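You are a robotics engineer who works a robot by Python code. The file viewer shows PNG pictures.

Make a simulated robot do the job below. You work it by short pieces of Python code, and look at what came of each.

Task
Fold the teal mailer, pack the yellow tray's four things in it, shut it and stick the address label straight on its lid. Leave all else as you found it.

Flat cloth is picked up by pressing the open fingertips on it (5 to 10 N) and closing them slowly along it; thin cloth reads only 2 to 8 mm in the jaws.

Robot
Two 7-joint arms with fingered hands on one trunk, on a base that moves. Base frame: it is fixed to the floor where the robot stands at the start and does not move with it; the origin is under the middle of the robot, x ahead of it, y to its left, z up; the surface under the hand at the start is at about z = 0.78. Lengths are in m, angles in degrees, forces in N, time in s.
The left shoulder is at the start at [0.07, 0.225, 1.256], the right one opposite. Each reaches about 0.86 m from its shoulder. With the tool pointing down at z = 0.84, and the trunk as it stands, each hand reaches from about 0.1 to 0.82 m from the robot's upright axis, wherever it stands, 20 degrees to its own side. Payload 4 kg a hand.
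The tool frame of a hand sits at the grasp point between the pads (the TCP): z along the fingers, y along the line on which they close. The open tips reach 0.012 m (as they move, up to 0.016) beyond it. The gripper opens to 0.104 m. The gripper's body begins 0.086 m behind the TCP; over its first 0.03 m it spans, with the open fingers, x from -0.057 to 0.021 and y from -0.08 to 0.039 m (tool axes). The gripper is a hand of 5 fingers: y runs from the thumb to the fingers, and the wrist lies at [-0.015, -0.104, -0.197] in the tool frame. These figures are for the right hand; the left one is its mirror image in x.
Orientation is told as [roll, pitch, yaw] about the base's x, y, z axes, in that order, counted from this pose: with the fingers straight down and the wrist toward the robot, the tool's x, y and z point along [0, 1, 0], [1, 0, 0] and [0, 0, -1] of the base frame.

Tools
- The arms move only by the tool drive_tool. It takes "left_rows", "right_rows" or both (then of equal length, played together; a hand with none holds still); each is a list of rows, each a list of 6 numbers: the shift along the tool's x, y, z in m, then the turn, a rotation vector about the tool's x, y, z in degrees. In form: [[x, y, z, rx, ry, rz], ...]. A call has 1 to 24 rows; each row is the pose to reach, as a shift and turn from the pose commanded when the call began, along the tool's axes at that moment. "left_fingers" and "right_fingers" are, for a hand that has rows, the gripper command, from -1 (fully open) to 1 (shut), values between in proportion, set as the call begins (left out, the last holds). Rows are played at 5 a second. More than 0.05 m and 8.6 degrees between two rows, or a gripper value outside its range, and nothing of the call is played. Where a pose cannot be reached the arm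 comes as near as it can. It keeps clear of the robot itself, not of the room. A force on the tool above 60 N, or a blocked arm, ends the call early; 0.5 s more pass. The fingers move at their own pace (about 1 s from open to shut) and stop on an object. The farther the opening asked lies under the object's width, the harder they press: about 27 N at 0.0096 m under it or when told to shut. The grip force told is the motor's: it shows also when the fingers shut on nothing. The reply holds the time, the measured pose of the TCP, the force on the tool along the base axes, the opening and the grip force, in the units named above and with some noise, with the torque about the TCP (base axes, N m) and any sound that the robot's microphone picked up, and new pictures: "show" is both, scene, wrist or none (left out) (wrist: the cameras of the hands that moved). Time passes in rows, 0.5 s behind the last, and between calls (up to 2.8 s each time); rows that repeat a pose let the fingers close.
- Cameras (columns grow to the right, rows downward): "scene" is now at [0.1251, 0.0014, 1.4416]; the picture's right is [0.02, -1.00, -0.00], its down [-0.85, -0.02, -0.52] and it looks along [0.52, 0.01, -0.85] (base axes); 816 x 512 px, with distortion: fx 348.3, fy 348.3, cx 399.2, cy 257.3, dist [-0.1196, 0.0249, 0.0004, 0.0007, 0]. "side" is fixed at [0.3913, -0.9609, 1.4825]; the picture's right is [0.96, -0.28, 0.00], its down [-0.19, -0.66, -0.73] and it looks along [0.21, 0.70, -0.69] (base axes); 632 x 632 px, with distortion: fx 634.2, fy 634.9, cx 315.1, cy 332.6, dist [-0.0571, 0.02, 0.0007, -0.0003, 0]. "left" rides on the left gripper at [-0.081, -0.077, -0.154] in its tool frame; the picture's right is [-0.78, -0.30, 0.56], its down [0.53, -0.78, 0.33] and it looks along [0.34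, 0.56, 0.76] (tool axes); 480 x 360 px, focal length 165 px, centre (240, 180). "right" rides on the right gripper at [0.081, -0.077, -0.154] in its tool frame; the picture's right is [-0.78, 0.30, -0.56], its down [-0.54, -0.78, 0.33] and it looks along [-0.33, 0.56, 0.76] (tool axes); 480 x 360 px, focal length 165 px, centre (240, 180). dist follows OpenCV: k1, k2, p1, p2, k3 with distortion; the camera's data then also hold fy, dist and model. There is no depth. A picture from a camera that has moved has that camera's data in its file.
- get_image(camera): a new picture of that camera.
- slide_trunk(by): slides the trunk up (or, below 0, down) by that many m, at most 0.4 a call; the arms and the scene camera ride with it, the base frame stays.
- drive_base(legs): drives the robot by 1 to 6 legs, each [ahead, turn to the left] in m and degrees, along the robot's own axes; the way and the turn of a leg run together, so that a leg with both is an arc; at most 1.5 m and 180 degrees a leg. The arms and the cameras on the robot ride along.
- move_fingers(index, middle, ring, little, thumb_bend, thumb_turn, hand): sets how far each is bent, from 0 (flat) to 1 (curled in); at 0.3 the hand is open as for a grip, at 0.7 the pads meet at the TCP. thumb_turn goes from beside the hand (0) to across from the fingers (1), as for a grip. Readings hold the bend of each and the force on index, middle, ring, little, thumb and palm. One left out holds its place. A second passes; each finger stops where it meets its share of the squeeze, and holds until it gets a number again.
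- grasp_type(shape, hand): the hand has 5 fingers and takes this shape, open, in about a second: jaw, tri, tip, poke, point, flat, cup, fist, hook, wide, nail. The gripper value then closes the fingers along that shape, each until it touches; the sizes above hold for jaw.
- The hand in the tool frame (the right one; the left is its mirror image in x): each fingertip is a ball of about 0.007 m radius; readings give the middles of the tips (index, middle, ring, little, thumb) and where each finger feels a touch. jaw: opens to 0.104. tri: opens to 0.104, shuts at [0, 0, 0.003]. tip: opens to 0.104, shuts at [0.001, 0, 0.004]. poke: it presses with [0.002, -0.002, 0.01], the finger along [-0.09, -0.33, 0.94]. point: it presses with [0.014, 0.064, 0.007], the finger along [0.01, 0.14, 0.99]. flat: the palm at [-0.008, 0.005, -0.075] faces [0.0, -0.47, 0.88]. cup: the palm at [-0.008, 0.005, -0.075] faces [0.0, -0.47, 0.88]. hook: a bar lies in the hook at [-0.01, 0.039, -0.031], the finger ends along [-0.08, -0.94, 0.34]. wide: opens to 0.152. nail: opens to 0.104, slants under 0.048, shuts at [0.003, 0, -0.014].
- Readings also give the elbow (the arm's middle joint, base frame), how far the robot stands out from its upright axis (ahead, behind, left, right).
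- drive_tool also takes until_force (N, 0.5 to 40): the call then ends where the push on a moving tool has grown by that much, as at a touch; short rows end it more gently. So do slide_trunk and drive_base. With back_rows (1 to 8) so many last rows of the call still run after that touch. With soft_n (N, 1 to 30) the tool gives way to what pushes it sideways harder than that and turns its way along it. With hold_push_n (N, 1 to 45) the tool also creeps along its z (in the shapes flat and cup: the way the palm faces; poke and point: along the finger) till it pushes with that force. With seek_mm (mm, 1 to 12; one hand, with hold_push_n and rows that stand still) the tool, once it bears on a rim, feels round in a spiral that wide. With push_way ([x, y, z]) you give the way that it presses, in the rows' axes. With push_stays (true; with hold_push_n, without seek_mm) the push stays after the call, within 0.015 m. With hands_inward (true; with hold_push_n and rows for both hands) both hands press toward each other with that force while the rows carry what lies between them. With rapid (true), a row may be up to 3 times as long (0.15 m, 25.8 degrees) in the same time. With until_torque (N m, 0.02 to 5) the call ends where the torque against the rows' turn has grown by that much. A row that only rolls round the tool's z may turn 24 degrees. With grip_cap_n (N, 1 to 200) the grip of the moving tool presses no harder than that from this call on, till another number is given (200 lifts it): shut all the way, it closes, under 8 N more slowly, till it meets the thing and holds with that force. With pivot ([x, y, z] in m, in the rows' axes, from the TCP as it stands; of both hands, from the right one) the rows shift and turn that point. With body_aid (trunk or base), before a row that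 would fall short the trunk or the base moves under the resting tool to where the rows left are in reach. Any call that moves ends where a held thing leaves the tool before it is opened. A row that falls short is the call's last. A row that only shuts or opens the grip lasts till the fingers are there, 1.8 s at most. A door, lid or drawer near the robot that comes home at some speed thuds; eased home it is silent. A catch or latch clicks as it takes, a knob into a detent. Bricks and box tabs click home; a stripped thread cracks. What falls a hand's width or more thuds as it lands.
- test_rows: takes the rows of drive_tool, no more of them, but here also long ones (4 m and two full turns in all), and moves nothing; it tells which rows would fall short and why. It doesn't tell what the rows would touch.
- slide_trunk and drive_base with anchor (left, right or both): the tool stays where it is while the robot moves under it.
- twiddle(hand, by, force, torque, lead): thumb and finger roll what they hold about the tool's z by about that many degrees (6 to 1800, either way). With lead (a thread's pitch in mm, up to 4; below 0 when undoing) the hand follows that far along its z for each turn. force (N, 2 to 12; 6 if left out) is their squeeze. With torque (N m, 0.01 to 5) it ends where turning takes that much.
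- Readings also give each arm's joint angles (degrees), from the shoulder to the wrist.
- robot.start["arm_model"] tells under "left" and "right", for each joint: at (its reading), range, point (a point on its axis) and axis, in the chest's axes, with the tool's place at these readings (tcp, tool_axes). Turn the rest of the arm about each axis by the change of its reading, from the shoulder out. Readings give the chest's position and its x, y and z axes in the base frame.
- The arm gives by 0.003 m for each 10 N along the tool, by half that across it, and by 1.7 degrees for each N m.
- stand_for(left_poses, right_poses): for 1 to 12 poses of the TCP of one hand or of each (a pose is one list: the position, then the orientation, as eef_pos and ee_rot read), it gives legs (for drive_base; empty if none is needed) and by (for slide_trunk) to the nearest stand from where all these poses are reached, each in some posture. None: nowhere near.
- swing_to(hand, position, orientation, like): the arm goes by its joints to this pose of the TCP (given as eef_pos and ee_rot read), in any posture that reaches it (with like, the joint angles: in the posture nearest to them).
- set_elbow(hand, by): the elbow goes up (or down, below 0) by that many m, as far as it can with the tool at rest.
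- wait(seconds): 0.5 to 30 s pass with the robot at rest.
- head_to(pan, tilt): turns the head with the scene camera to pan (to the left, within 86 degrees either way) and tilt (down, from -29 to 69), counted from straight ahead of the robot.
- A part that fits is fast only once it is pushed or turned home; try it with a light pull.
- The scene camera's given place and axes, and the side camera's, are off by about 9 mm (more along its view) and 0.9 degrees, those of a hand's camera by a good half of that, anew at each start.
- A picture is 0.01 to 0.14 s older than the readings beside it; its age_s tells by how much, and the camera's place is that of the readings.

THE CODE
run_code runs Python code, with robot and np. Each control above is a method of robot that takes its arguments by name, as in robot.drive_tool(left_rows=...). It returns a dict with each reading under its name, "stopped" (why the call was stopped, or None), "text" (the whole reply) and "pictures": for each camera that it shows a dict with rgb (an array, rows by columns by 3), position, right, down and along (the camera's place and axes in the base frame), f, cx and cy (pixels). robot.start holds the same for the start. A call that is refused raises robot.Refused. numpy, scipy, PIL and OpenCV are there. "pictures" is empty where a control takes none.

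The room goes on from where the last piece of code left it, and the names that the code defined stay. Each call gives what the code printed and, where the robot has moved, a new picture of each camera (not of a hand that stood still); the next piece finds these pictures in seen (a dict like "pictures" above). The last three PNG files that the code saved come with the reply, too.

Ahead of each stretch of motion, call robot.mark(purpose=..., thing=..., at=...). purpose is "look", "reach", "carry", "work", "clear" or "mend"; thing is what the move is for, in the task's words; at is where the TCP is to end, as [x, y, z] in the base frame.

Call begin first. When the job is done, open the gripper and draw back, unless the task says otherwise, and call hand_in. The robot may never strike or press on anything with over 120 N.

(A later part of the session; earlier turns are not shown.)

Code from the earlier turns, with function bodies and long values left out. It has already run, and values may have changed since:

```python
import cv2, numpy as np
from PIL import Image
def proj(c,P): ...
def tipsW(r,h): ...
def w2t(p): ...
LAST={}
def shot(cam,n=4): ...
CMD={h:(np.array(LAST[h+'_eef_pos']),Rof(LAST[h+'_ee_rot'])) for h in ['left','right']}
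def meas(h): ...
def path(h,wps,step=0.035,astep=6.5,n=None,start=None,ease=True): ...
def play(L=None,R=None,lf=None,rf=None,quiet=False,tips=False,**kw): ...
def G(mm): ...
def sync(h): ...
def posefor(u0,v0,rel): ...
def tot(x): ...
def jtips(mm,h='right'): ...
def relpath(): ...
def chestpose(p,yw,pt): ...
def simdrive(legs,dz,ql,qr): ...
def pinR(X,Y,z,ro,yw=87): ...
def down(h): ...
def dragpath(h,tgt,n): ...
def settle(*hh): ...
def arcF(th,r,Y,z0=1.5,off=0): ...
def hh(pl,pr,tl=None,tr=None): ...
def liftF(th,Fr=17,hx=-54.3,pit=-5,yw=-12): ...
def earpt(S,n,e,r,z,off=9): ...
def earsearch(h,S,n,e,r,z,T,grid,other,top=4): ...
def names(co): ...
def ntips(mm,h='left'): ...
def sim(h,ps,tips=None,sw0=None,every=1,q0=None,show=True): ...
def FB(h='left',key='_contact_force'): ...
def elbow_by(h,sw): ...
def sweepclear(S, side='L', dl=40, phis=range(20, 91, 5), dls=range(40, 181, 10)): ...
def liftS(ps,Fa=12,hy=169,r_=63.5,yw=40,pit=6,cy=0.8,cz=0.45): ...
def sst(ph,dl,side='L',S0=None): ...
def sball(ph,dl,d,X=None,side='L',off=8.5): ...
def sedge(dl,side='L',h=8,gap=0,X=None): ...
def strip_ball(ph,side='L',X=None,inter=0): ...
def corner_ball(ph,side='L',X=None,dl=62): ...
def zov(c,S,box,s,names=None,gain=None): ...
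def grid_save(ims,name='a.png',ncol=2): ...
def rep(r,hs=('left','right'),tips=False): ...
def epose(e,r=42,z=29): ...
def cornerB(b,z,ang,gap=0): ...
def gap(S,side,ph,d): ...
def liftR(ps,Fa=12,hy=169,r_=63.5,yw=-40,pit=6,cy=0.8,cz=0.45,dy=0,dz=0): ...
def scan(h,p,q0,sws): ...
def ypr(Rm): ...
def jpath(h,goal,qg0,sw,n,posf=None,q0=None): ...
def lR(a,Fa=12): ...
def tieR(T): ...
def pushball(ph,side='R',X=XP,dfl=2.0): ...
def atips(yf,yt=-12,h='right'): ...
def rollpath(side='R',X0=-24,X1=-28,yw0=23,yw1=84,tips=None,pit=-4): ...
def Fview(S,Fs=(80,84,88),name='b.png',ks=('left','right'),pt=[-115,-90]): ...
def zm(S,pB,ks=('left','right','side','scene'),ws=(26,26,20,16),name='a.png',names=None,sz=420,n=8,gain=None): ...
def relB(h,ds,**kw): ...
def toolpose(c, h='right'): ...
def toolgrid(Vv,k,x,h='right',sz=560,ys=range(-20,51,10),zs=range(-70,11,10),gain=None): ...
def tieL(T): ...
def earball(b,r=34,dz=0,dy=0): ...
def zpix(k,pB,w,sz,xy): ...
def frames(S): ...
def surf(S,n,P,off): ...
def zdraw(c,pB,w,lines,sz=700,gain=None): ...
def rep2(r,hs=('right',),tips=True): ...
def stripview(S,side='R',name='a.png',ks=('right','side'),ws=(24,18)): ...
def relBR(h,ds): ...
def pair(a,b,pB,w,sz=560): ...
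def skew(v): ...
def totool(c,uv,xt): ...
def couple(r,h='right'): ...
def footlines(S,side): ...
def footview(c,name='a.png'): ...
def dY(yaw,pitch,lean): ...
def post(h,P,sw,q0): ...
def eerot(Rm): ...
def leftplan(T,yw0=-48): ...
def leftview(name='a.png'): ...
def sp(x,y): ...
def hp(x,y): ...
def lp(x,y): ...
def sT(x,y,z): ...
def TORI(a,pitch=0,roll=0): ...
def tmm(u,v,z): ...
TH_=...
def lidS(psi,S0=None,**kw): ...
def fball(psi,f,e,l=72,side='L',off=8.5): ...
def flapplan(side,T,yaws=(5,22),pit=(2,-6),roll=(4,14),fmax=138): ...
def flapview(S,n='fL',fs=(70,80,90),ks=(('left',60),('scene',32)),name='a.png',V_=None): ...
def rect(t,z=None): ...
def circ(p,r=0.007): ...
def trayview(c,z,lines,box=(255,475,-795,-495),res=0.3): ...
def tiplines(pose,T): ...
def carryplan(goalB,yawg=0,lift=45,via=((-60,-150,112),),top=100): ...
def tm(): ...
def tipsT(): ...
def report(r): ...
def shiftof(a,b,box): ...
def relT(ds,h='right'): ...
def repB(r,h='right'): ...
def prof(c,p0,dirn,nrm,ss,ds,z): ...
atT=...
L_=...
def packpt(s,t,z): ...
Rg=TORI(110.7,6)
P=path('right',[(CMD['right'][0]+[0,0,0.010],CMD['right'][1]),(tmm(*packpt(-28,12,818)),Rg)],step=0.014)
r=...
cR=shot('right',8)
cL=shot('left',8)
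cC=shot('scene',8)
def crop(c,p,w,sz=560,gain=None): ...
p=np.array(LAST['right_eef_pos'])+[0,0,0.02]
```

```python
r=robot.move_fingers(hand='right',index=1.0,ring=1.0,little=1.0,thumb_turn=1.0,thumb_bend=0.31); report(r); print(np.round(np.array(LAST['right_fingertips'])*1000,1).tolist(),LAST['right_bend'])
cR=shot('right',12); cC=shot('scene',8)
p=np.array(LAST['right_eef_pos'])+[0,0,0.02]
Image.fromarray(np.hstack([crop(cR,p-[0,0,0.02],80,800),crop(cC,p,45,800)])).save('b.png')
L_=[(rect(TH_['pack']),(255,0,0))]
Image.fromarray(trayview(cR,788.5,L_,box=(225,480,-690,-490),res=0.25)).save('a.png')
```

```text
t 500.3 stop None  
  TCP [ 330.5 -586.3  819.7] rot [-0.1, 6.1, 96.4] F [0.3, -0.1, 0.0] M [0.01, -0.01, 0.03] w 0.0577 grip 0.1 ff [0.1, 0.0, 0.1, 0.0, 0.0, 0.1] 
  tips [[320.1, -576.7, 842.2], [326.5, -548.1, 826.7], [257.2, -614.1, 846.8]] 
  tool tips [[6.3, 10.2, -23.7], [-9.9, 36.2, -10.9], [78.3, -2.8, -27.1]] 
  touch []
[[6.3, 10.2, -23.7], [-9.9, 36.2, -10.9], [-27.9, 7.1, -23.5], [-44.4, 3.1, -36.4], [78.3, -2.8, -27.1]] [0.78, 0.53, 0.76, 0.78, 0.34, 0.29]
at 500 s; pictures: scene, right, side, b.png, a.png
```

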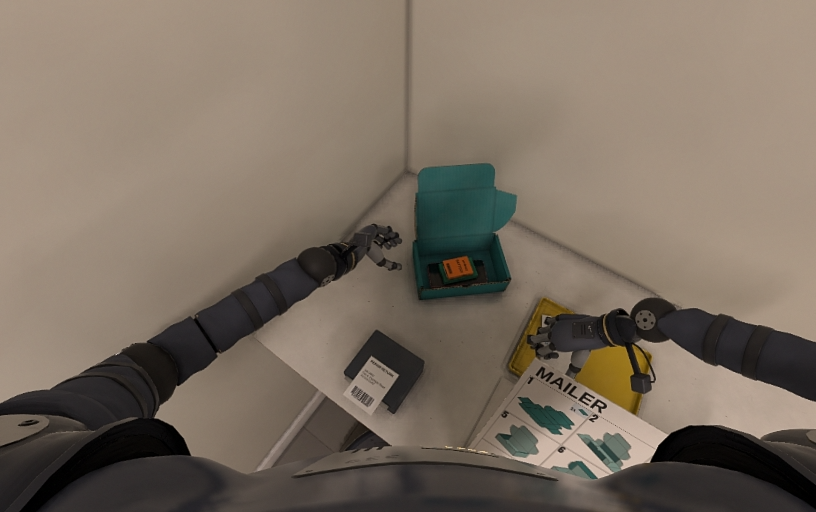

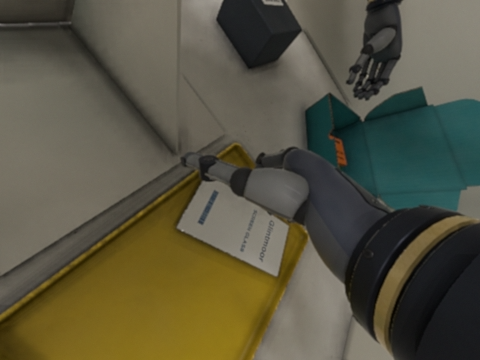

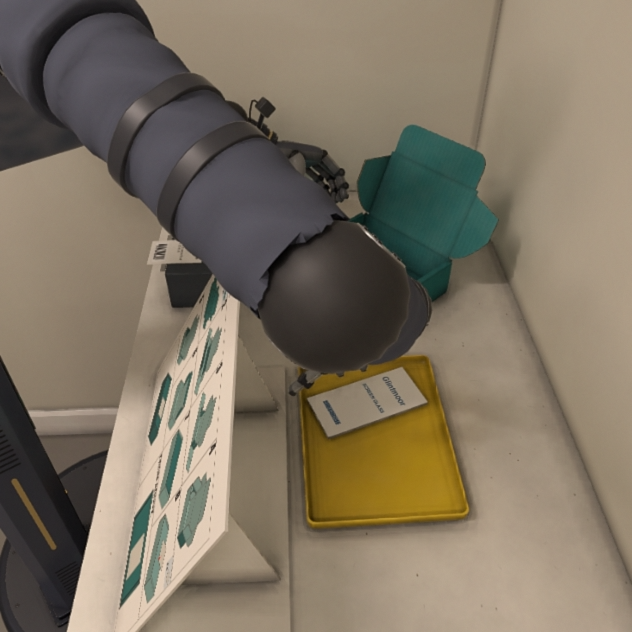

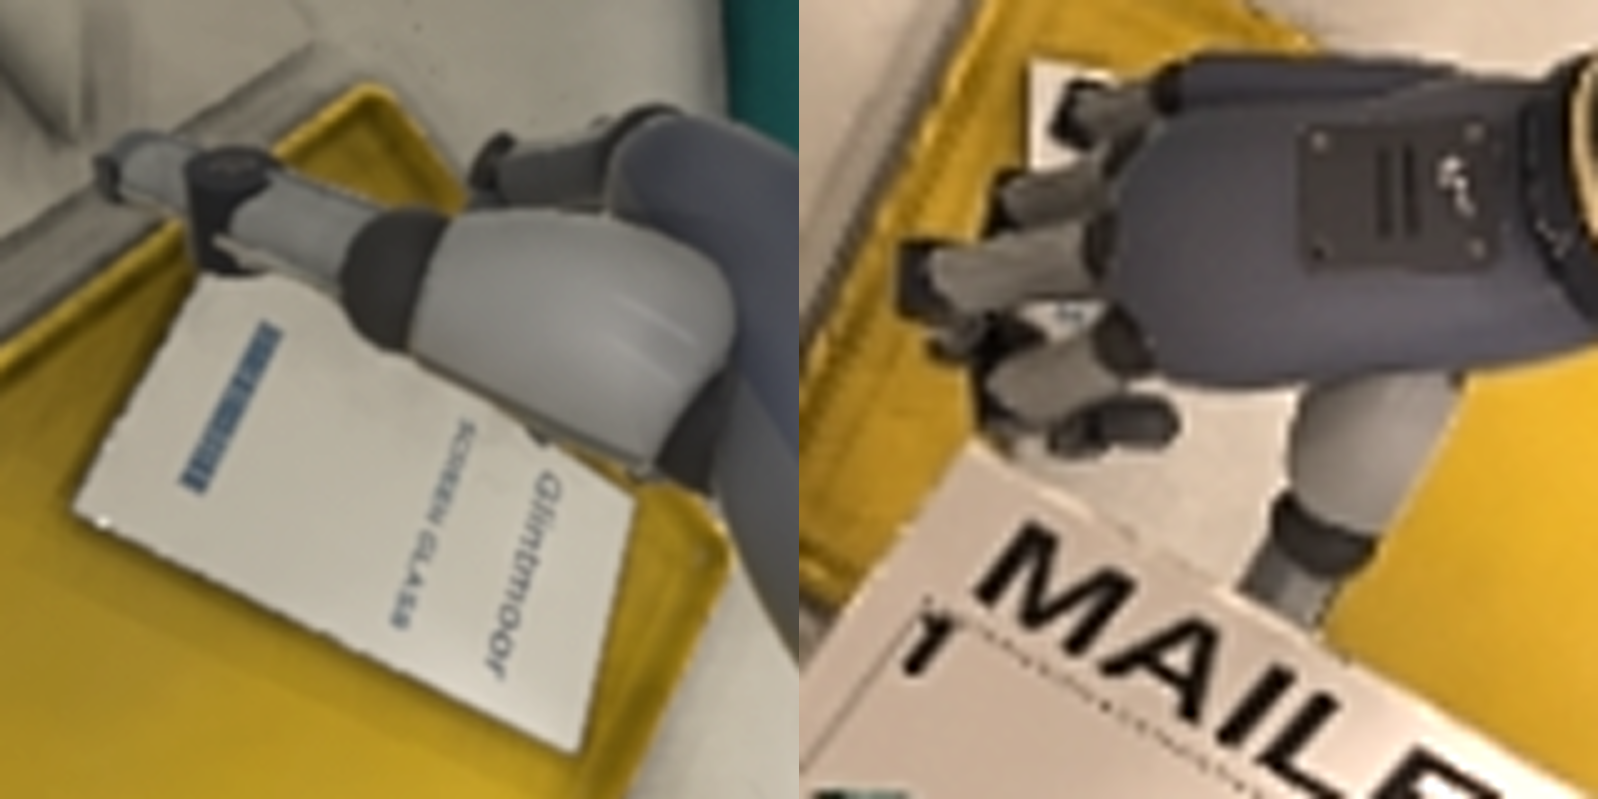

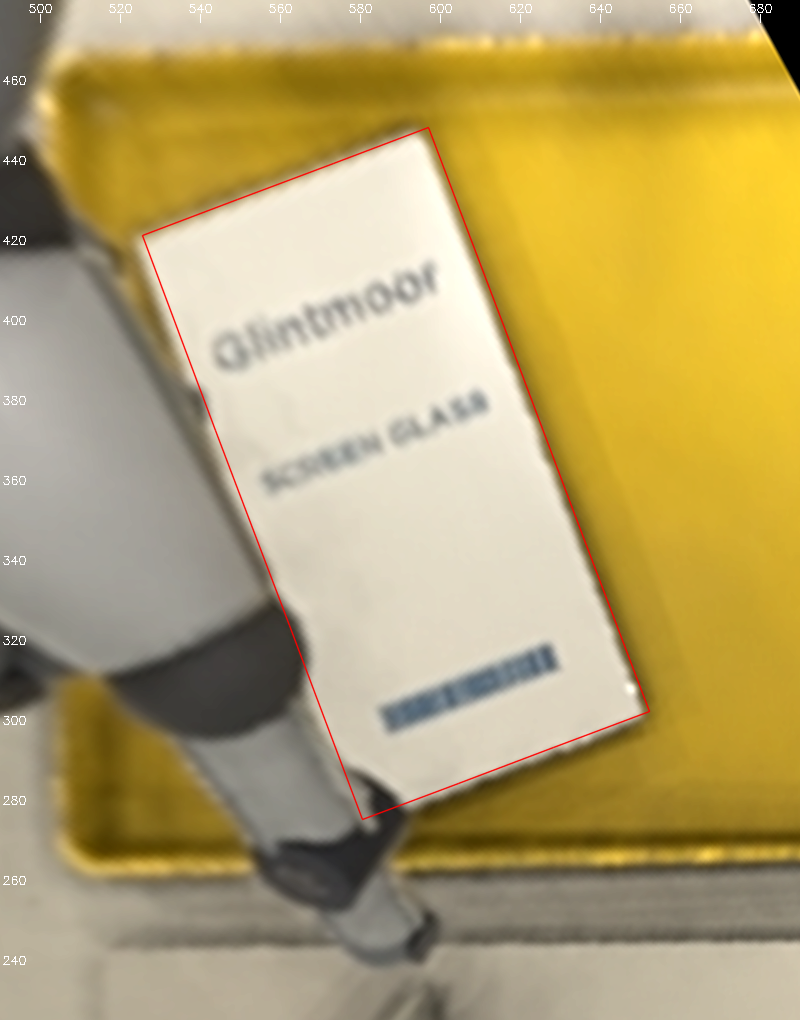

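```python
r=robot.wait(seconds=1.0); report(r); print(np.round(np.array(LAST['right_fingertips'])*1000,1).tolist(),LAST['right_bend'])
```

```text
t 501.3 stop None  
  TCP [ 330.5 -586.3  819.7] rot [-0.1, 6.1, 96.4] F [0.4, -0.3, -1.1] M [0.02, 0.0, 0.04] w 0.0692 grip 0.1 ff [0.1, 0.0, 0.0, 0.1, 0.0, 0.0] 
  tips [[324.0, -588.0, 861.9], [326.5, -548.1, 826.7], [287.0, -659.1, 842.1]] 
  tool tips [[6.6, -3.7, -42.1], [-9.9, 36.2, -10.9], [66.5, -54.7, -16.8]] 
  touch []
[[6.6, -3.7, -42.1], [-9.9, 36.2, -10.9], [-25.1, -6.7, -40.7], [-40.5, -6.9, -52.0], [66.5, -54.7, -16.8]] [0.89, 0.53, 0.87, 0.9, 0.33, 0.54]
at 501 s; pictures: scene, right, side
```

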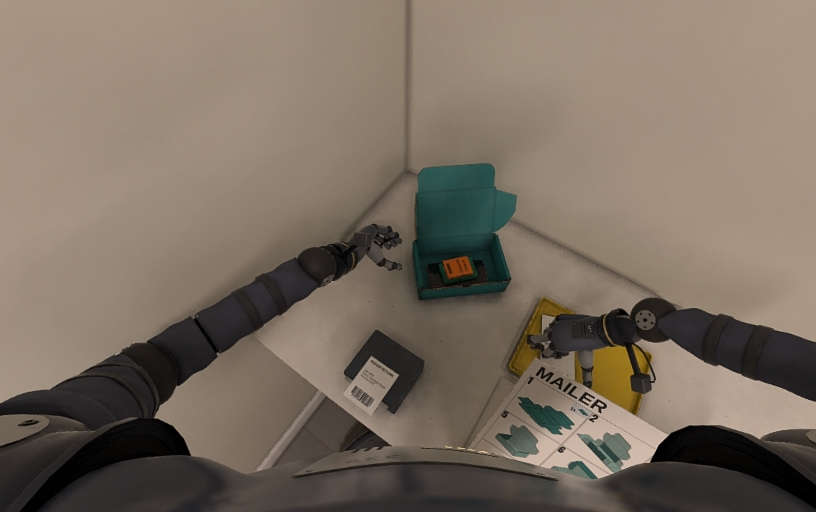

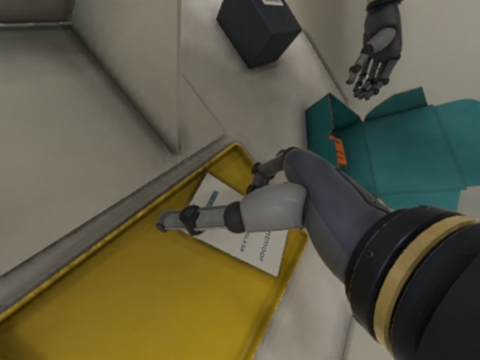

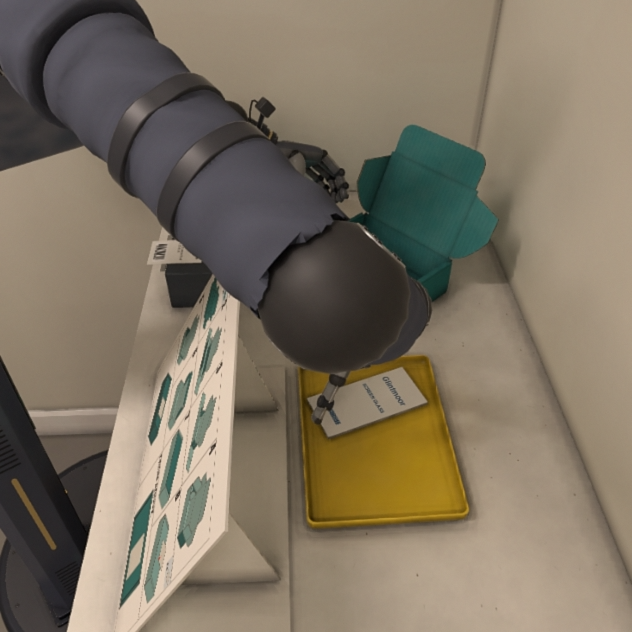

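```python
sync('right')
NM=np.array([-9.9,30.7,-4.1])/1000
Rh=TORI(115.5,9.0)
goal=atT(packpt(-35,40.8,793.5),Rh,NM)
print(np.round(w2t(goal[0])*1000,1),'thumb',np.round(w2t(goal[0]+Rh@np.array([0,-0.0596,0.0026]))*1000,1))
P=path('right',[goal],n=8)
o=sim('right',P,every=9)
r=play(R=P,quiet=True); report(r); print(np.round(np.array(LAST['right_fingertips'])*1000,1).tolist(),LAST['right_bend'])
cR=shot('right',12); cS=shot('side',8)
p=np.array(LAST['right_eef_pos'])
Image.fromarray(np.hstack([crop(cR,p,70,800),crop(cS,p,70,800)])).save('b.png')
def nailT(): p,Rm=meas('right'); return np.round(w2t(p+Rm@NM)*1000,1)
print('nail',nailT())
L_=[(rect(TH_['pack']),(255,0,0))]+[(circ(np.r_[p[:2],0.7885],0.007),(0,255,255)) for p in tipsW(LAST,'right')[[1,4]]]
Image.fromarray(trayview(cR,788.5,L_,box=(225,480,-690,-490),res=0.25)).save('a.png')
```

```text
[ 318.9 -595.2  794.3] thumb [ 344.4 -648.7  801. ]
   0 [-246. -167.   37.] e0.000 q [24, 70, -73, 101, 93, -32, -67] sw109 arm ('board', 100) hand ('board', 62)
   7 [-260. -167.   14.] e0.000 q [24, 68, -75, 99, 89, -33, -68] sw110 arm ('board', 89) hand ('board', 66)
t 503.2 stop None  
  TCP [ 319.6 -594.4  794.5] rot [0.4, 9.1, 101.0] F [-0.1, -0.1, -0.4] M [-0.04, -0.02, 0.01] w 0.0647 grip 0.0 ff [0.1, 0.0, 0.0, 0.0, 0.0, 0.0] 
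  tips [[312.1, -593.2, 852.7], [312.5, -556.3, 799.5], [344.2, -646.3, 800.8]] 
  tool tips [[6.6, -5.0, -58.1], [-9.9, 36.2, -10.9], [0.0, -57.7, 2.9]] 
  touch []
[[6.6, -5.0, -58.1], [-9.9, 36.2, -10.9], [-25.0, -9.1, -62.9], [-42.7, -10.5, -67.0], [0.0, -57.7, 2.9]] [1.0, 0.53, 1.0, 1.0, 0.35, 0.98]
nail [ 315.3 -562.2  793.6]
at 503 s; pictures: scene, right, side, b.png, a.png
```

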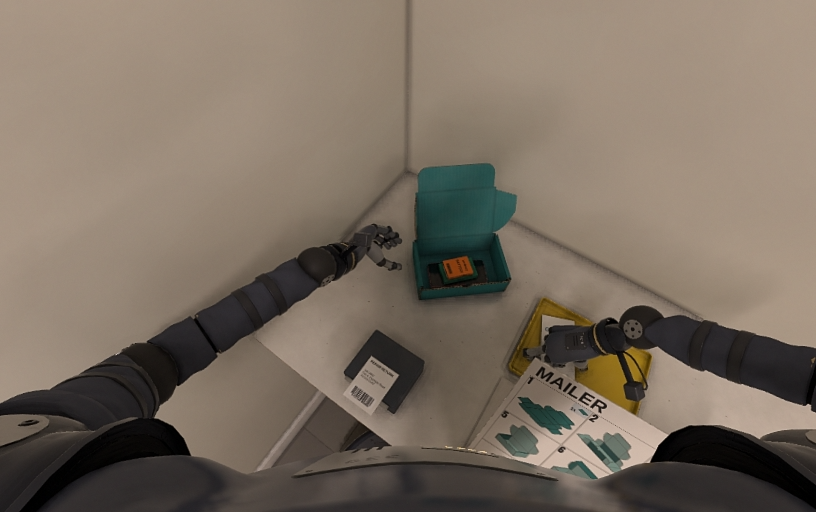

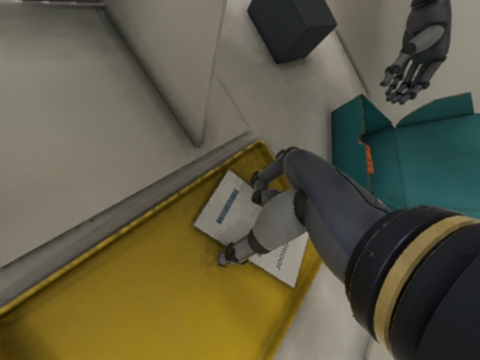

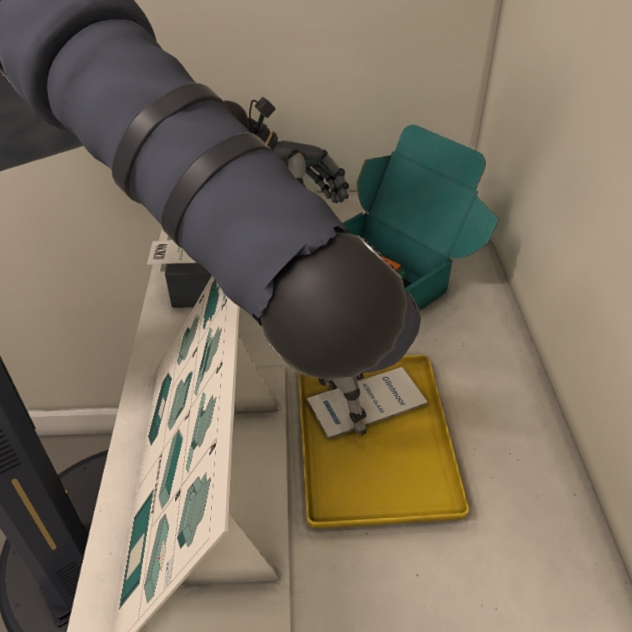

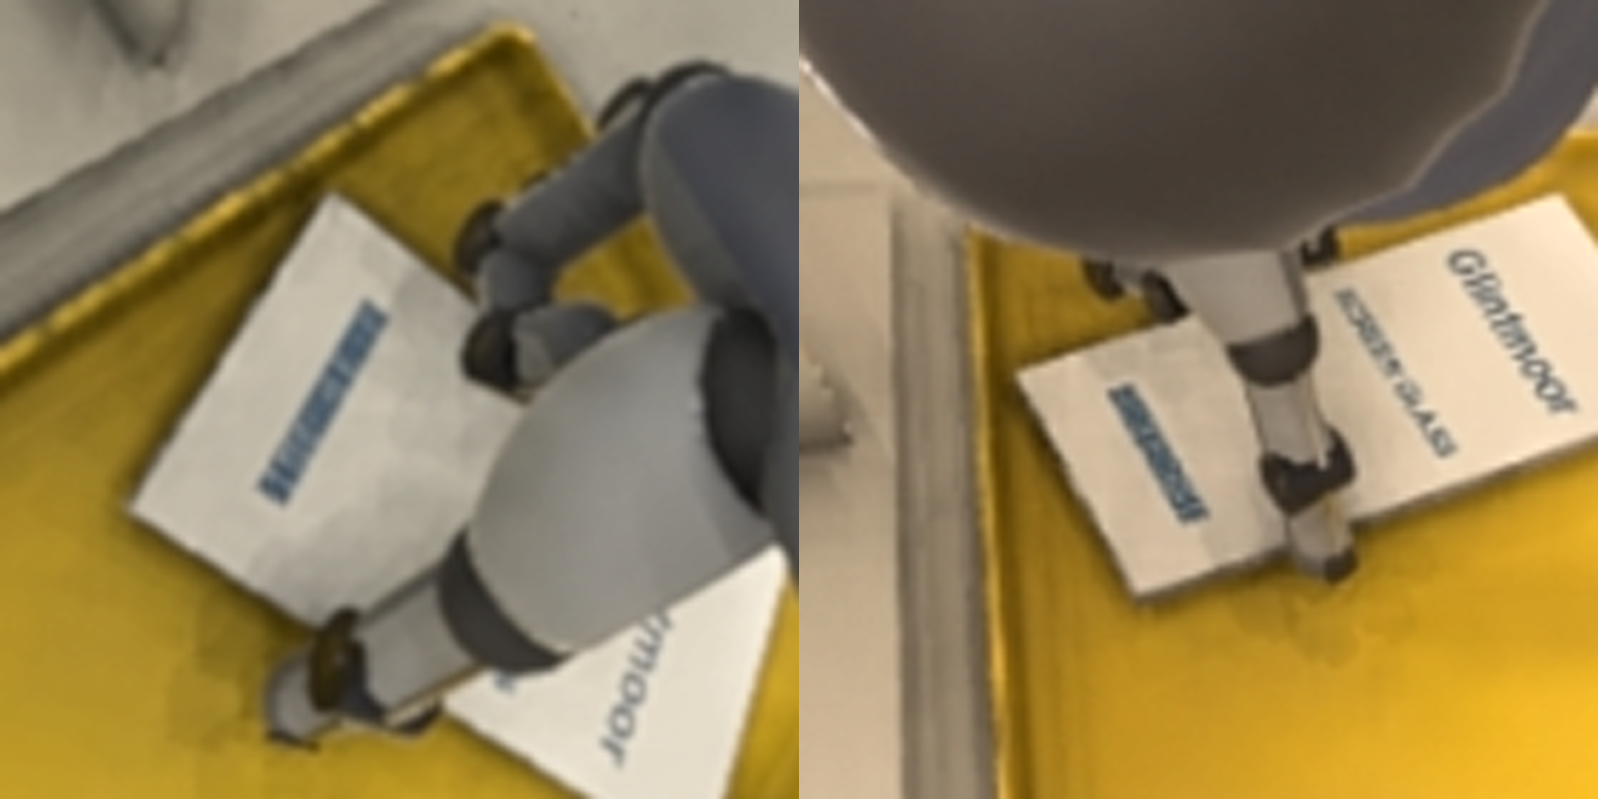

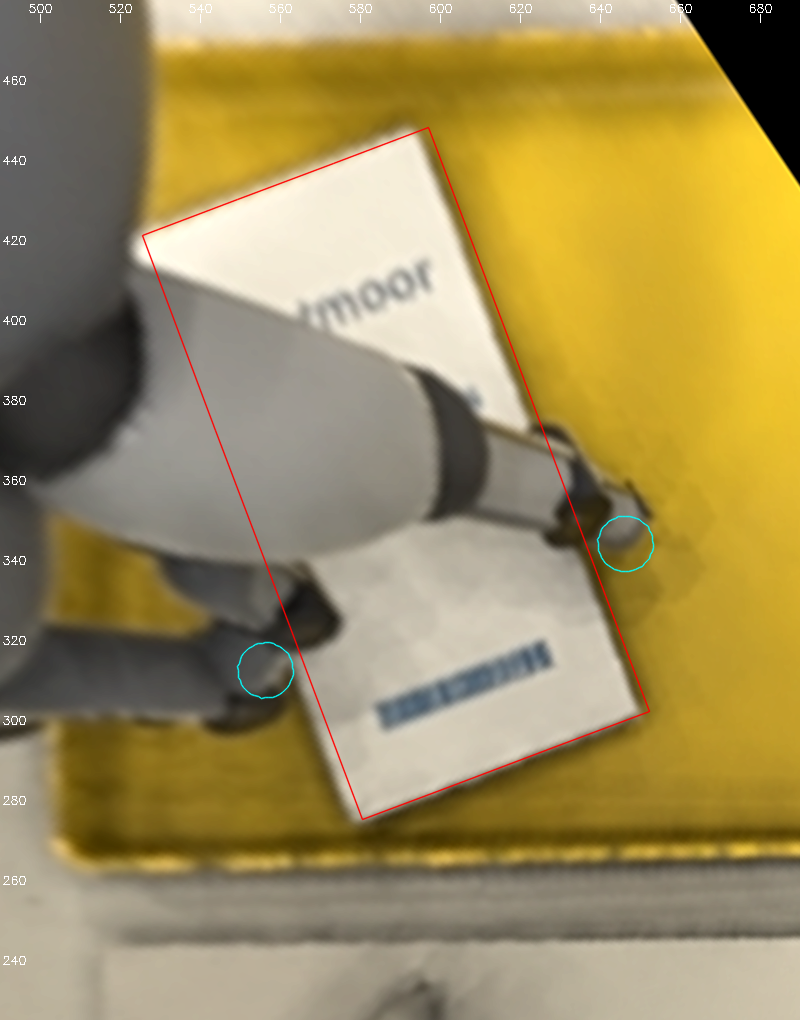

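```python
def touchT(r):
    p,Rm=meas('right'); return [None if t is None else np.round(w2t(p+Rm@np.array(t))*1000,1).tolist() for t in (r.get('right_touch') or [])]
r=robot.drive_tool(right_rows=relT([(-0.8,2,-3),(-1,2.5,-6),(-1,2.5,-9),(-1,2.5,-12),(-1,2.5,-15)]),until_force=5.0); report(r); print('nail',nailT(),touchT(r))
```

```text
t 504.8 stop stopped in row 5 (right hand): the force on the tool changed by as much as was asked; the commanded pose now lies on the row's line, as far along as the tool got  
  TCP [ 318.1 -592.8  784.5] rot [0.1, 8.7, 101.1] F [0.0, -1.0, 2.8] M [0.09, -0.01, 0.02] w 0.0646 grip 1.0 ff [0.0, 2.0, 0.0, 0.1, 0.2, 0.1] 
  tips [[310.6, -592.1, 842.7], [311.1, -554.9, 789.6], [342.0, -644.2, 790.5]] 
  tool tips [[6.6, -5.0, -58.1], [-10.0, 36.0, -10.7], [0.6, -56.9, 2.6]] 
  touch [None, [-10.3, 38.2, -5.6], None, None, None]
nail [ 313.7 -560.6  783.9] [None, [310.8, -553.5, 784.2], None, None, None]
at 505 s; pictures: scene, right, side
```

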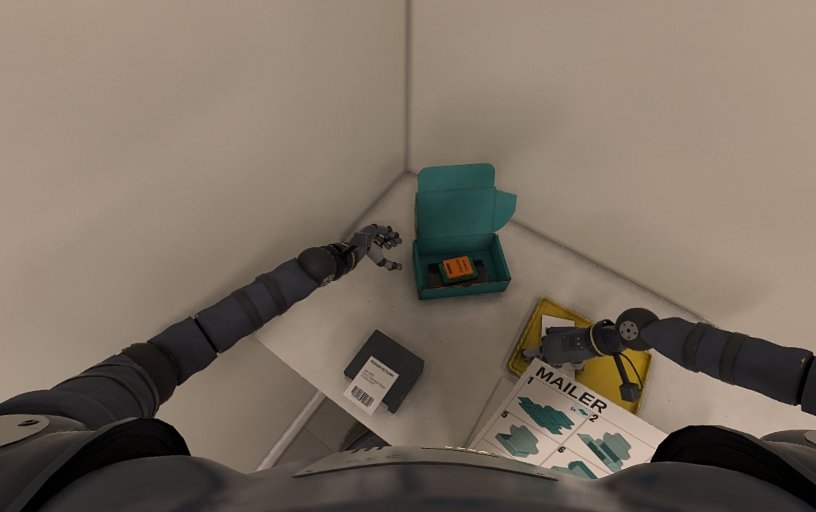

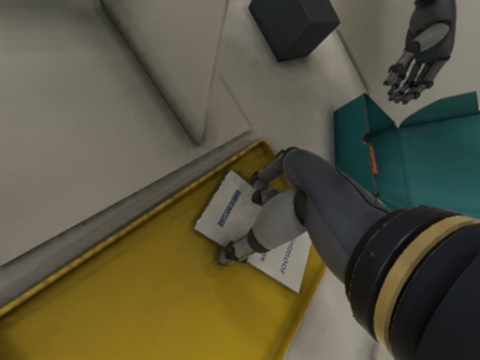

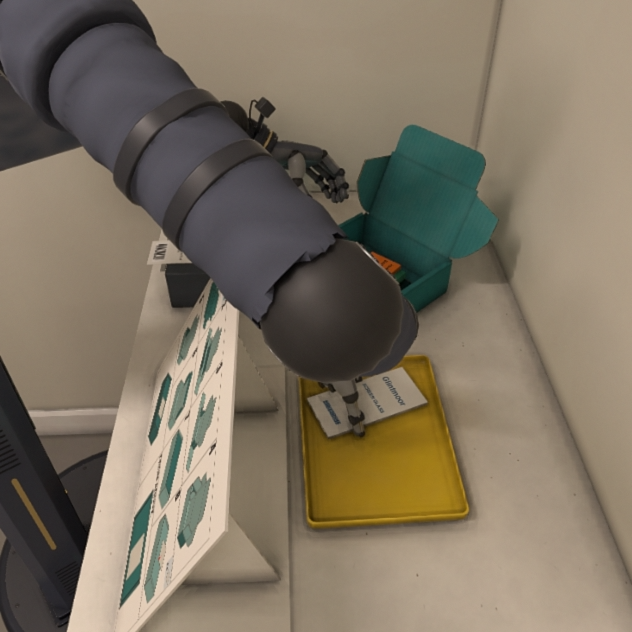

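```python
r=robot.drive_tool(right_rows=[[0,0,0.001,-0.5,0,0],[0,0,0.002,-0.9,0,0],[0,0,0.003,-0.9,0,0]],hold_push_n=12,grip_cap_n=12); report(r); print('nail',nailT(),touchT(r))
r=robot.move_fingers(hand='right',thumb_bend=0.46); report(r); print('nail',nailT(),touchT(r),LAST['right_bend'])
cR=shot('right',12); cS=shot('side',8)
p=np.array(LAST['right_eef_pos'])
Image.fromarray(np.hstack([crop(cR,p,70,800),crop(cS,p,70,800)])).save('b.png')
```

```text
t 505.9 stop None  
  TCP [ 318.1 -592.4  782.7] rot [0.1, 8.0, 100.9] F [-0.4, 0.8, 13.5] M [0.06, -0.06, 0.01] w 0.0654 grip 6.9 ff [0.0, 8.3, 0.0, 0.0, 4.9, 0.0] 
  tips [[310.9, -592.3, 840.9], [311.5, -555.6, 789.7], [342.5, -645.6, 788.7]] 
  tool tips [[6.6, -5.0, -58.1], [-9.7, 34.8, -12.0], [0.7, -58.8, 2.2]] 
  touch [None, [-10.0, 37.9, -5.9], None, None, [-0.4, -58.0, 6.7]]
nail [ 313.8 -560.2  782.5] [None, [310.8, -553.4, 783.3], None, None, [343.4, -645.0, 784.1]]
t 506.9 stop None  
  TCP [ 318.4 -592.6  782.6] rot [0.0, 7.7, 100.9] F [-1.5, 1.0, 12.9] M [0.12, -0.09, 0.04] w 0.0646 grip 6.6 ff [0.0, 8.6, 0.0, 0.1, 4.6, 0.0] 
  tips [[311.2, -592.9, 840.8], [311.2, -554.4, 790.1], [346.1, -643.3, 789.3]] 
  tool tips [[6.6, -5.0, -58.1], [-9.9, 36.3, -12.5], [-3.4, -58.0, 1.1]] 
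  touch [None, [-10.4, 38.1, -6.0], None, None, [-2.2, -57.0, 6.7]]
nail [ 314.1 -560.4  782.5] [None, [311.3, -553.3, 783.4], None, None, [344.9, -643.6, 783.6]] [1.0, 0.55, 1.0, 1.0, 0.36, 1.0]
at 507 s; pictures: scene, side, b.png
```

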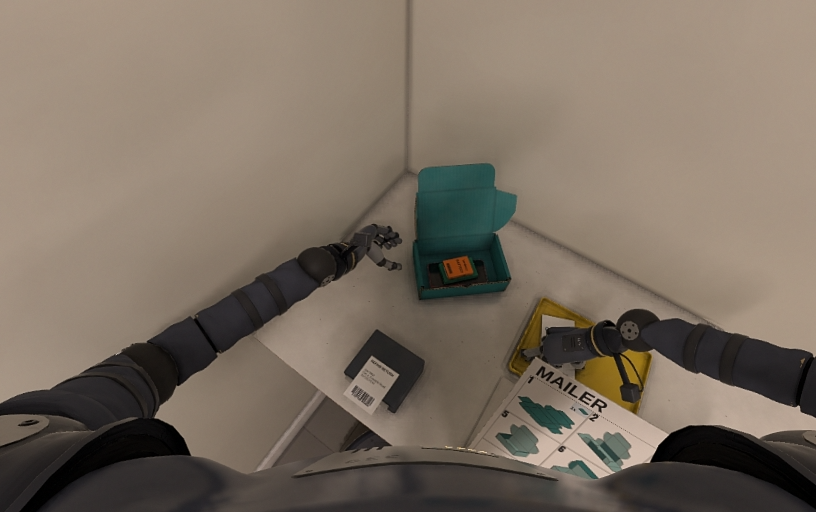

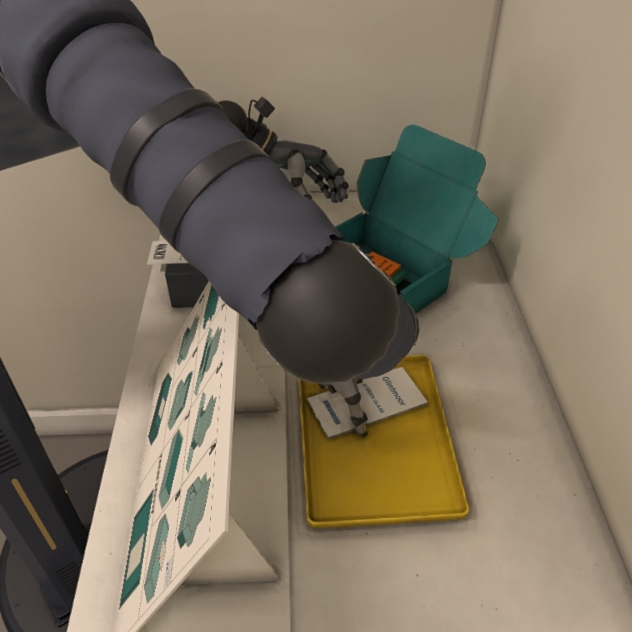

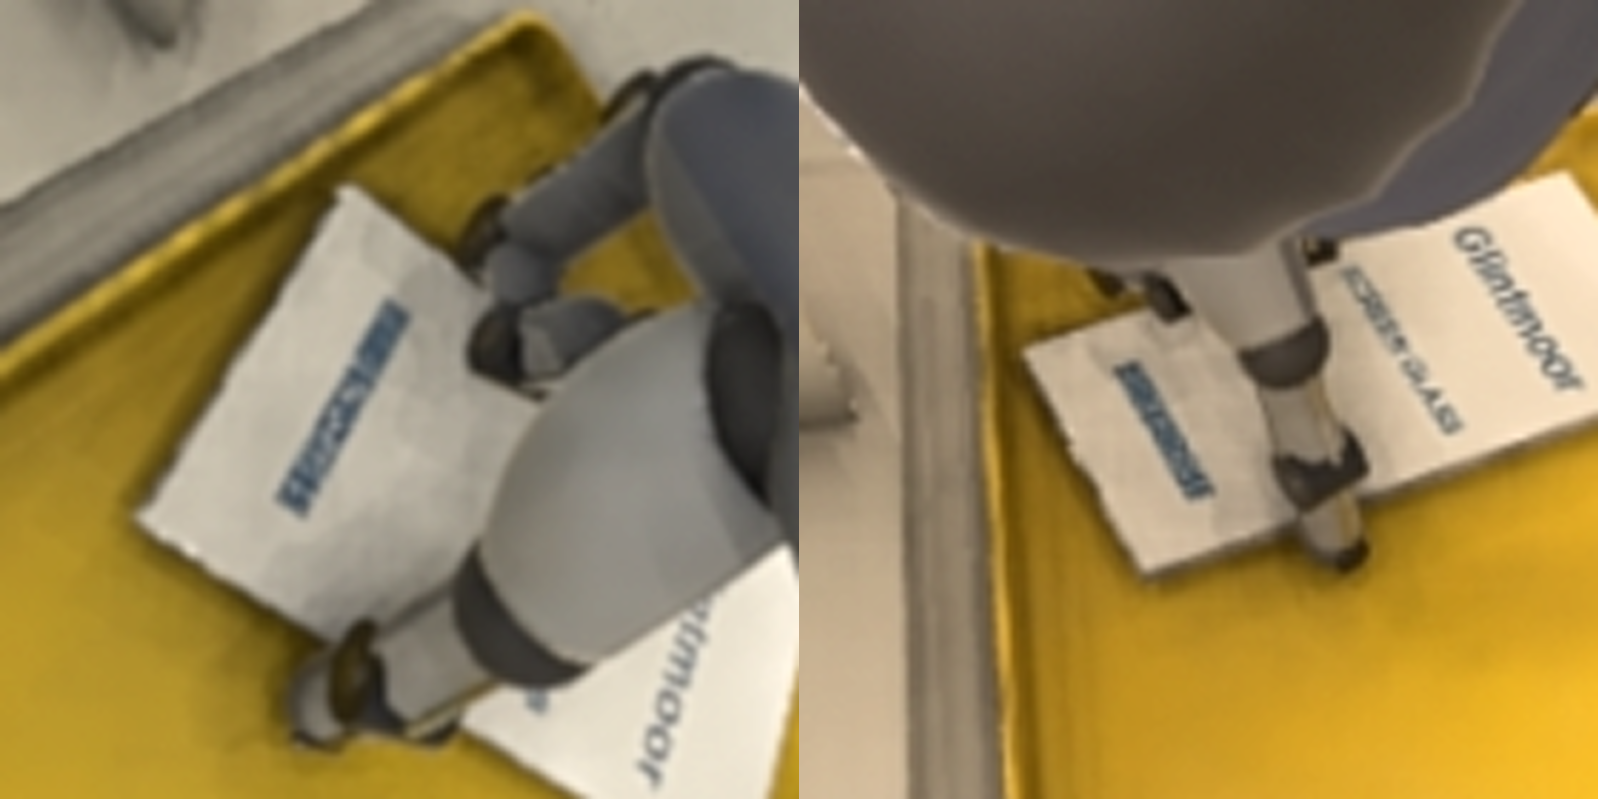

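```python
r=robot.wait(seconds=1.0); report(r); print('nail',nailT(),touchT(r),LAST['right_bend'])
```

```text
t 507.9 stop None  
  TCP [ 318.4 -592.4  782.7] rot [0.1, 7.9, 101.0] F [-2.1, 0.8, 13.3] M [0.12, -0.05, 0.05] w 0.0647 grip 6.2 ff [0.0, 8.5, 0.0, 0.1, 4.4, 0.0] 
  tips [[311.3, -592.5, 840.9], [311.2, -554.1, 790.1], [346.2, -643.0, 789.6]] 
  tool tips [[6.6, -5.0, -58.1], [-9.9, 36.3, -12.5], [-3.4, -58.0, 1.1]] 
  touch [None, [-10.5, 38.0, -5.6], None, None, [-4.2, -56.9, 7.4]]
nail [ 314.1 -560.2  782.5] [None, [311.5, -553.2, 783.0], None, None, [346.8, -642.5, 783.2]] [1.0, 0.55, 1.0, 1.0, 0.36, 1.0]
at 508 s; pictures: scene, side
```

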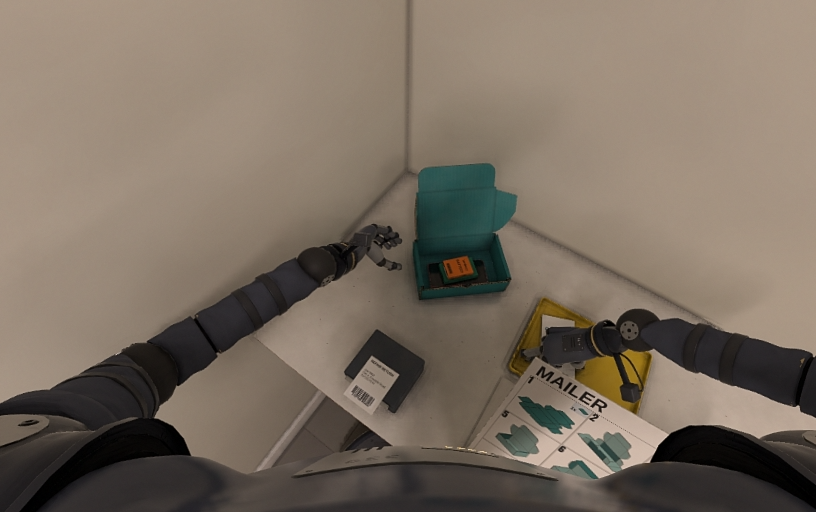

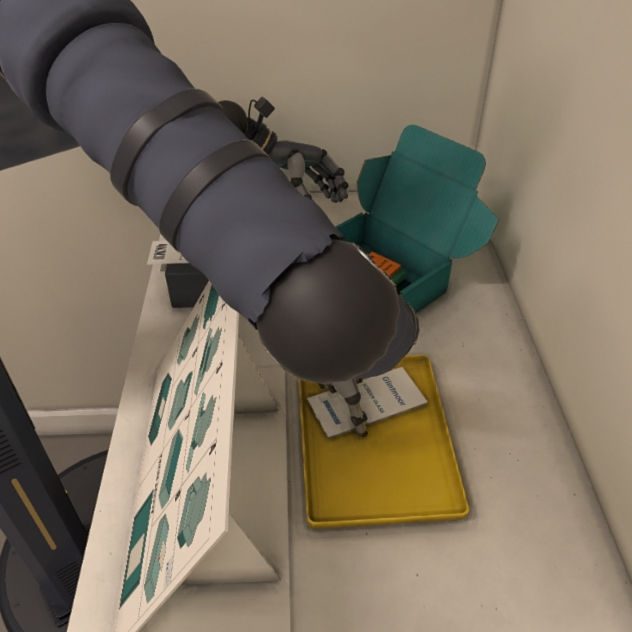

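```python
r=robot.drive_tool(right_rows=[[0,0,0,0,0,0]],grip_cap_n=30)
r=robot.move_fingers(hand='right',thumb_bend=0.45); report(r); print('nail',nailT(),touchT(r),LAST['right_bend'])
cR=shot('right',12); cS=shot('side',8)
p=np.array(LAST['right_eef_pos'])
Image.fromarray(np.hstack([crop(cR,p,70,800),crop(cS,p,70,800)])).save('b.png')
```

```text
t 509.3 stop None  
  TCP [ 321.4 -595.5  784.2] rot [-0.2, 9.0, 101.3] F [1.3, -4.0, 19.5] M [-0.45, -0.16, 0.11] w 0.0598 grip 12.2 ff [0.0, 8.0, 0.0, 0.0, 15.7, 0.0] 
  tips [[313.5, -594.7, 842.3], [313.7, -555.4, 790.9], [342.1, -639.4, 789.2]] 
  tool tips [[6.6, -5.0, -58.1], [-10.5, 37.9, -12.8], [0.4, -48.7, 2.6]] 
  touch [None, [-8.9, 38.0, -5.9], None, None, [1.4, -52.7, 8.6]]
nail [ 316.9 -563.3  783.5] [None, [312.7, -557.0, 784.1], None, None, [343.3, -644.2, 783.9]] [1.0, 0.53, 1.0, 1.0, 0.43, 0.99]
at 509 s; pictures: scene, right, side, b.png
```

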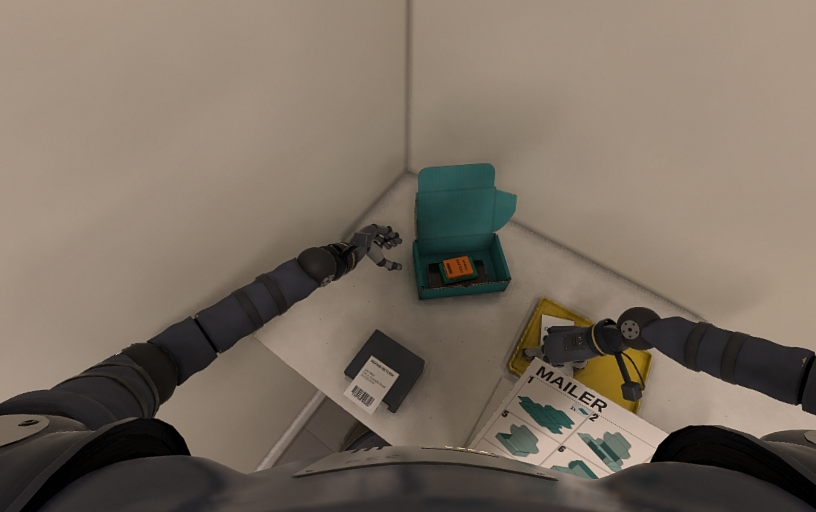

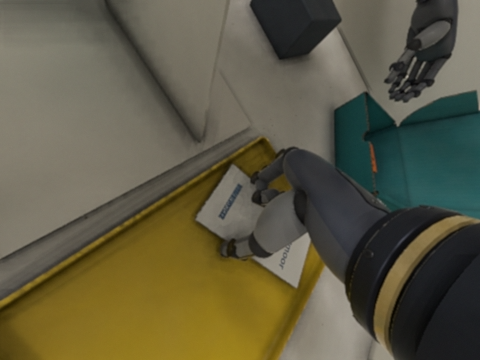

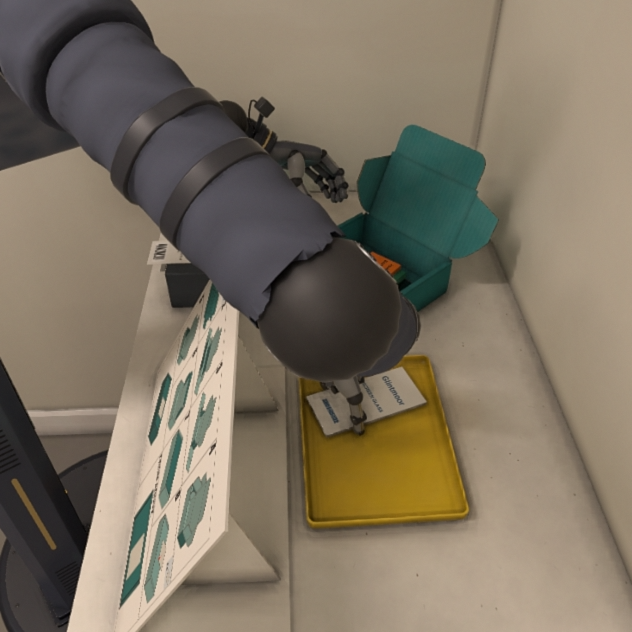

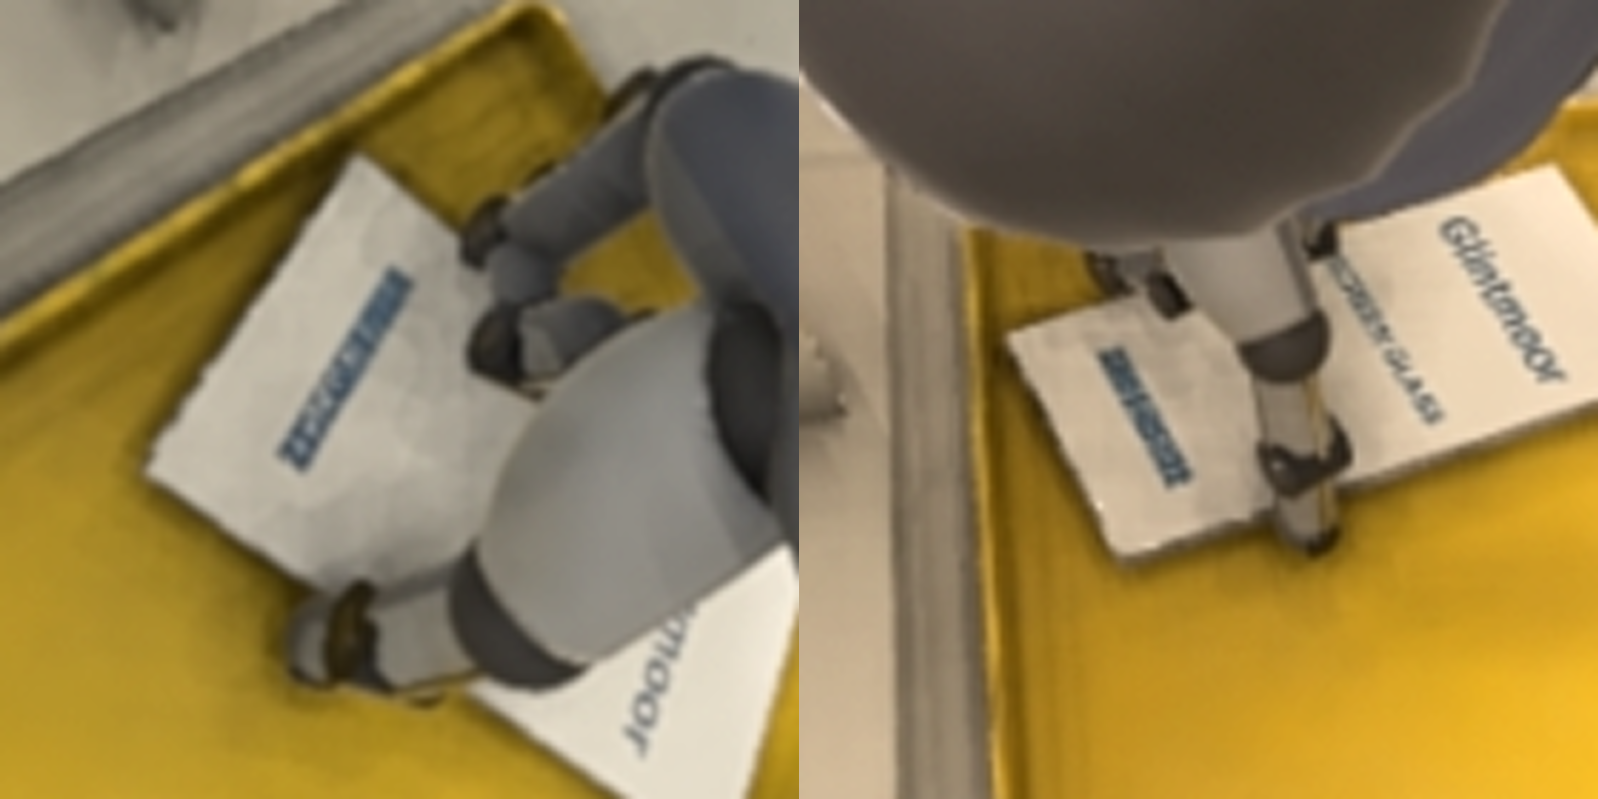

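```python
r=robot.drive_tool(right_rows=[[0,0,-0.002,0,0,0],[0,0,-0.004,0,0,0],[0,0,-0.005,0,0,0]]); report(r); print('nail',nailT(),touchT(r),LAST['right_bend'])
cR=shot('right',12); cS=shot('side',8)
p=np.array(LAST['right_eef_pos'])
Image.fromarray(np.hstack([crop(cR,p,70,800),crop(cS,p,70,800)])).save('b.png')
```

```text
t 510.6 stop stopped in row 3 (right hand): the held thing left the tool; the commanded pose is now the measured one  
  TCP [ 321.4 -594.2  786.8] rot [0.0, 8.8, 101.1] F [0.0, -0.7, 1.3] M [0.02, -0.06, -0.05] w 0.0575 grip 5.6 ff [0.0, 4.9, 0.0, 0.0, 5.3, 0.0] 
  tips [[313.7, -593.5, 845.0], [312.2, -552.4, 790.7], [340.7, -634.8, 790.4]] 
  tool tips [[6.6, -5.0, -58.1], [-9.7, 40.6, -10.2], [0.0, -45.0, 3.3]] 
  touch [None, [-9.4, 35.4, -7.6], None, None, [-1.0, -39.9, 2.6]]
nail [ 317.  -562.   786.2] [None, [314.3, -557.6, 788.9], None, None, [339.4, -629.8, 790.3]] [1.0, 0.49, 1.0, 1.0, 0.46, 0.99]
at 511 s; pictures: scene, side, b.png
```

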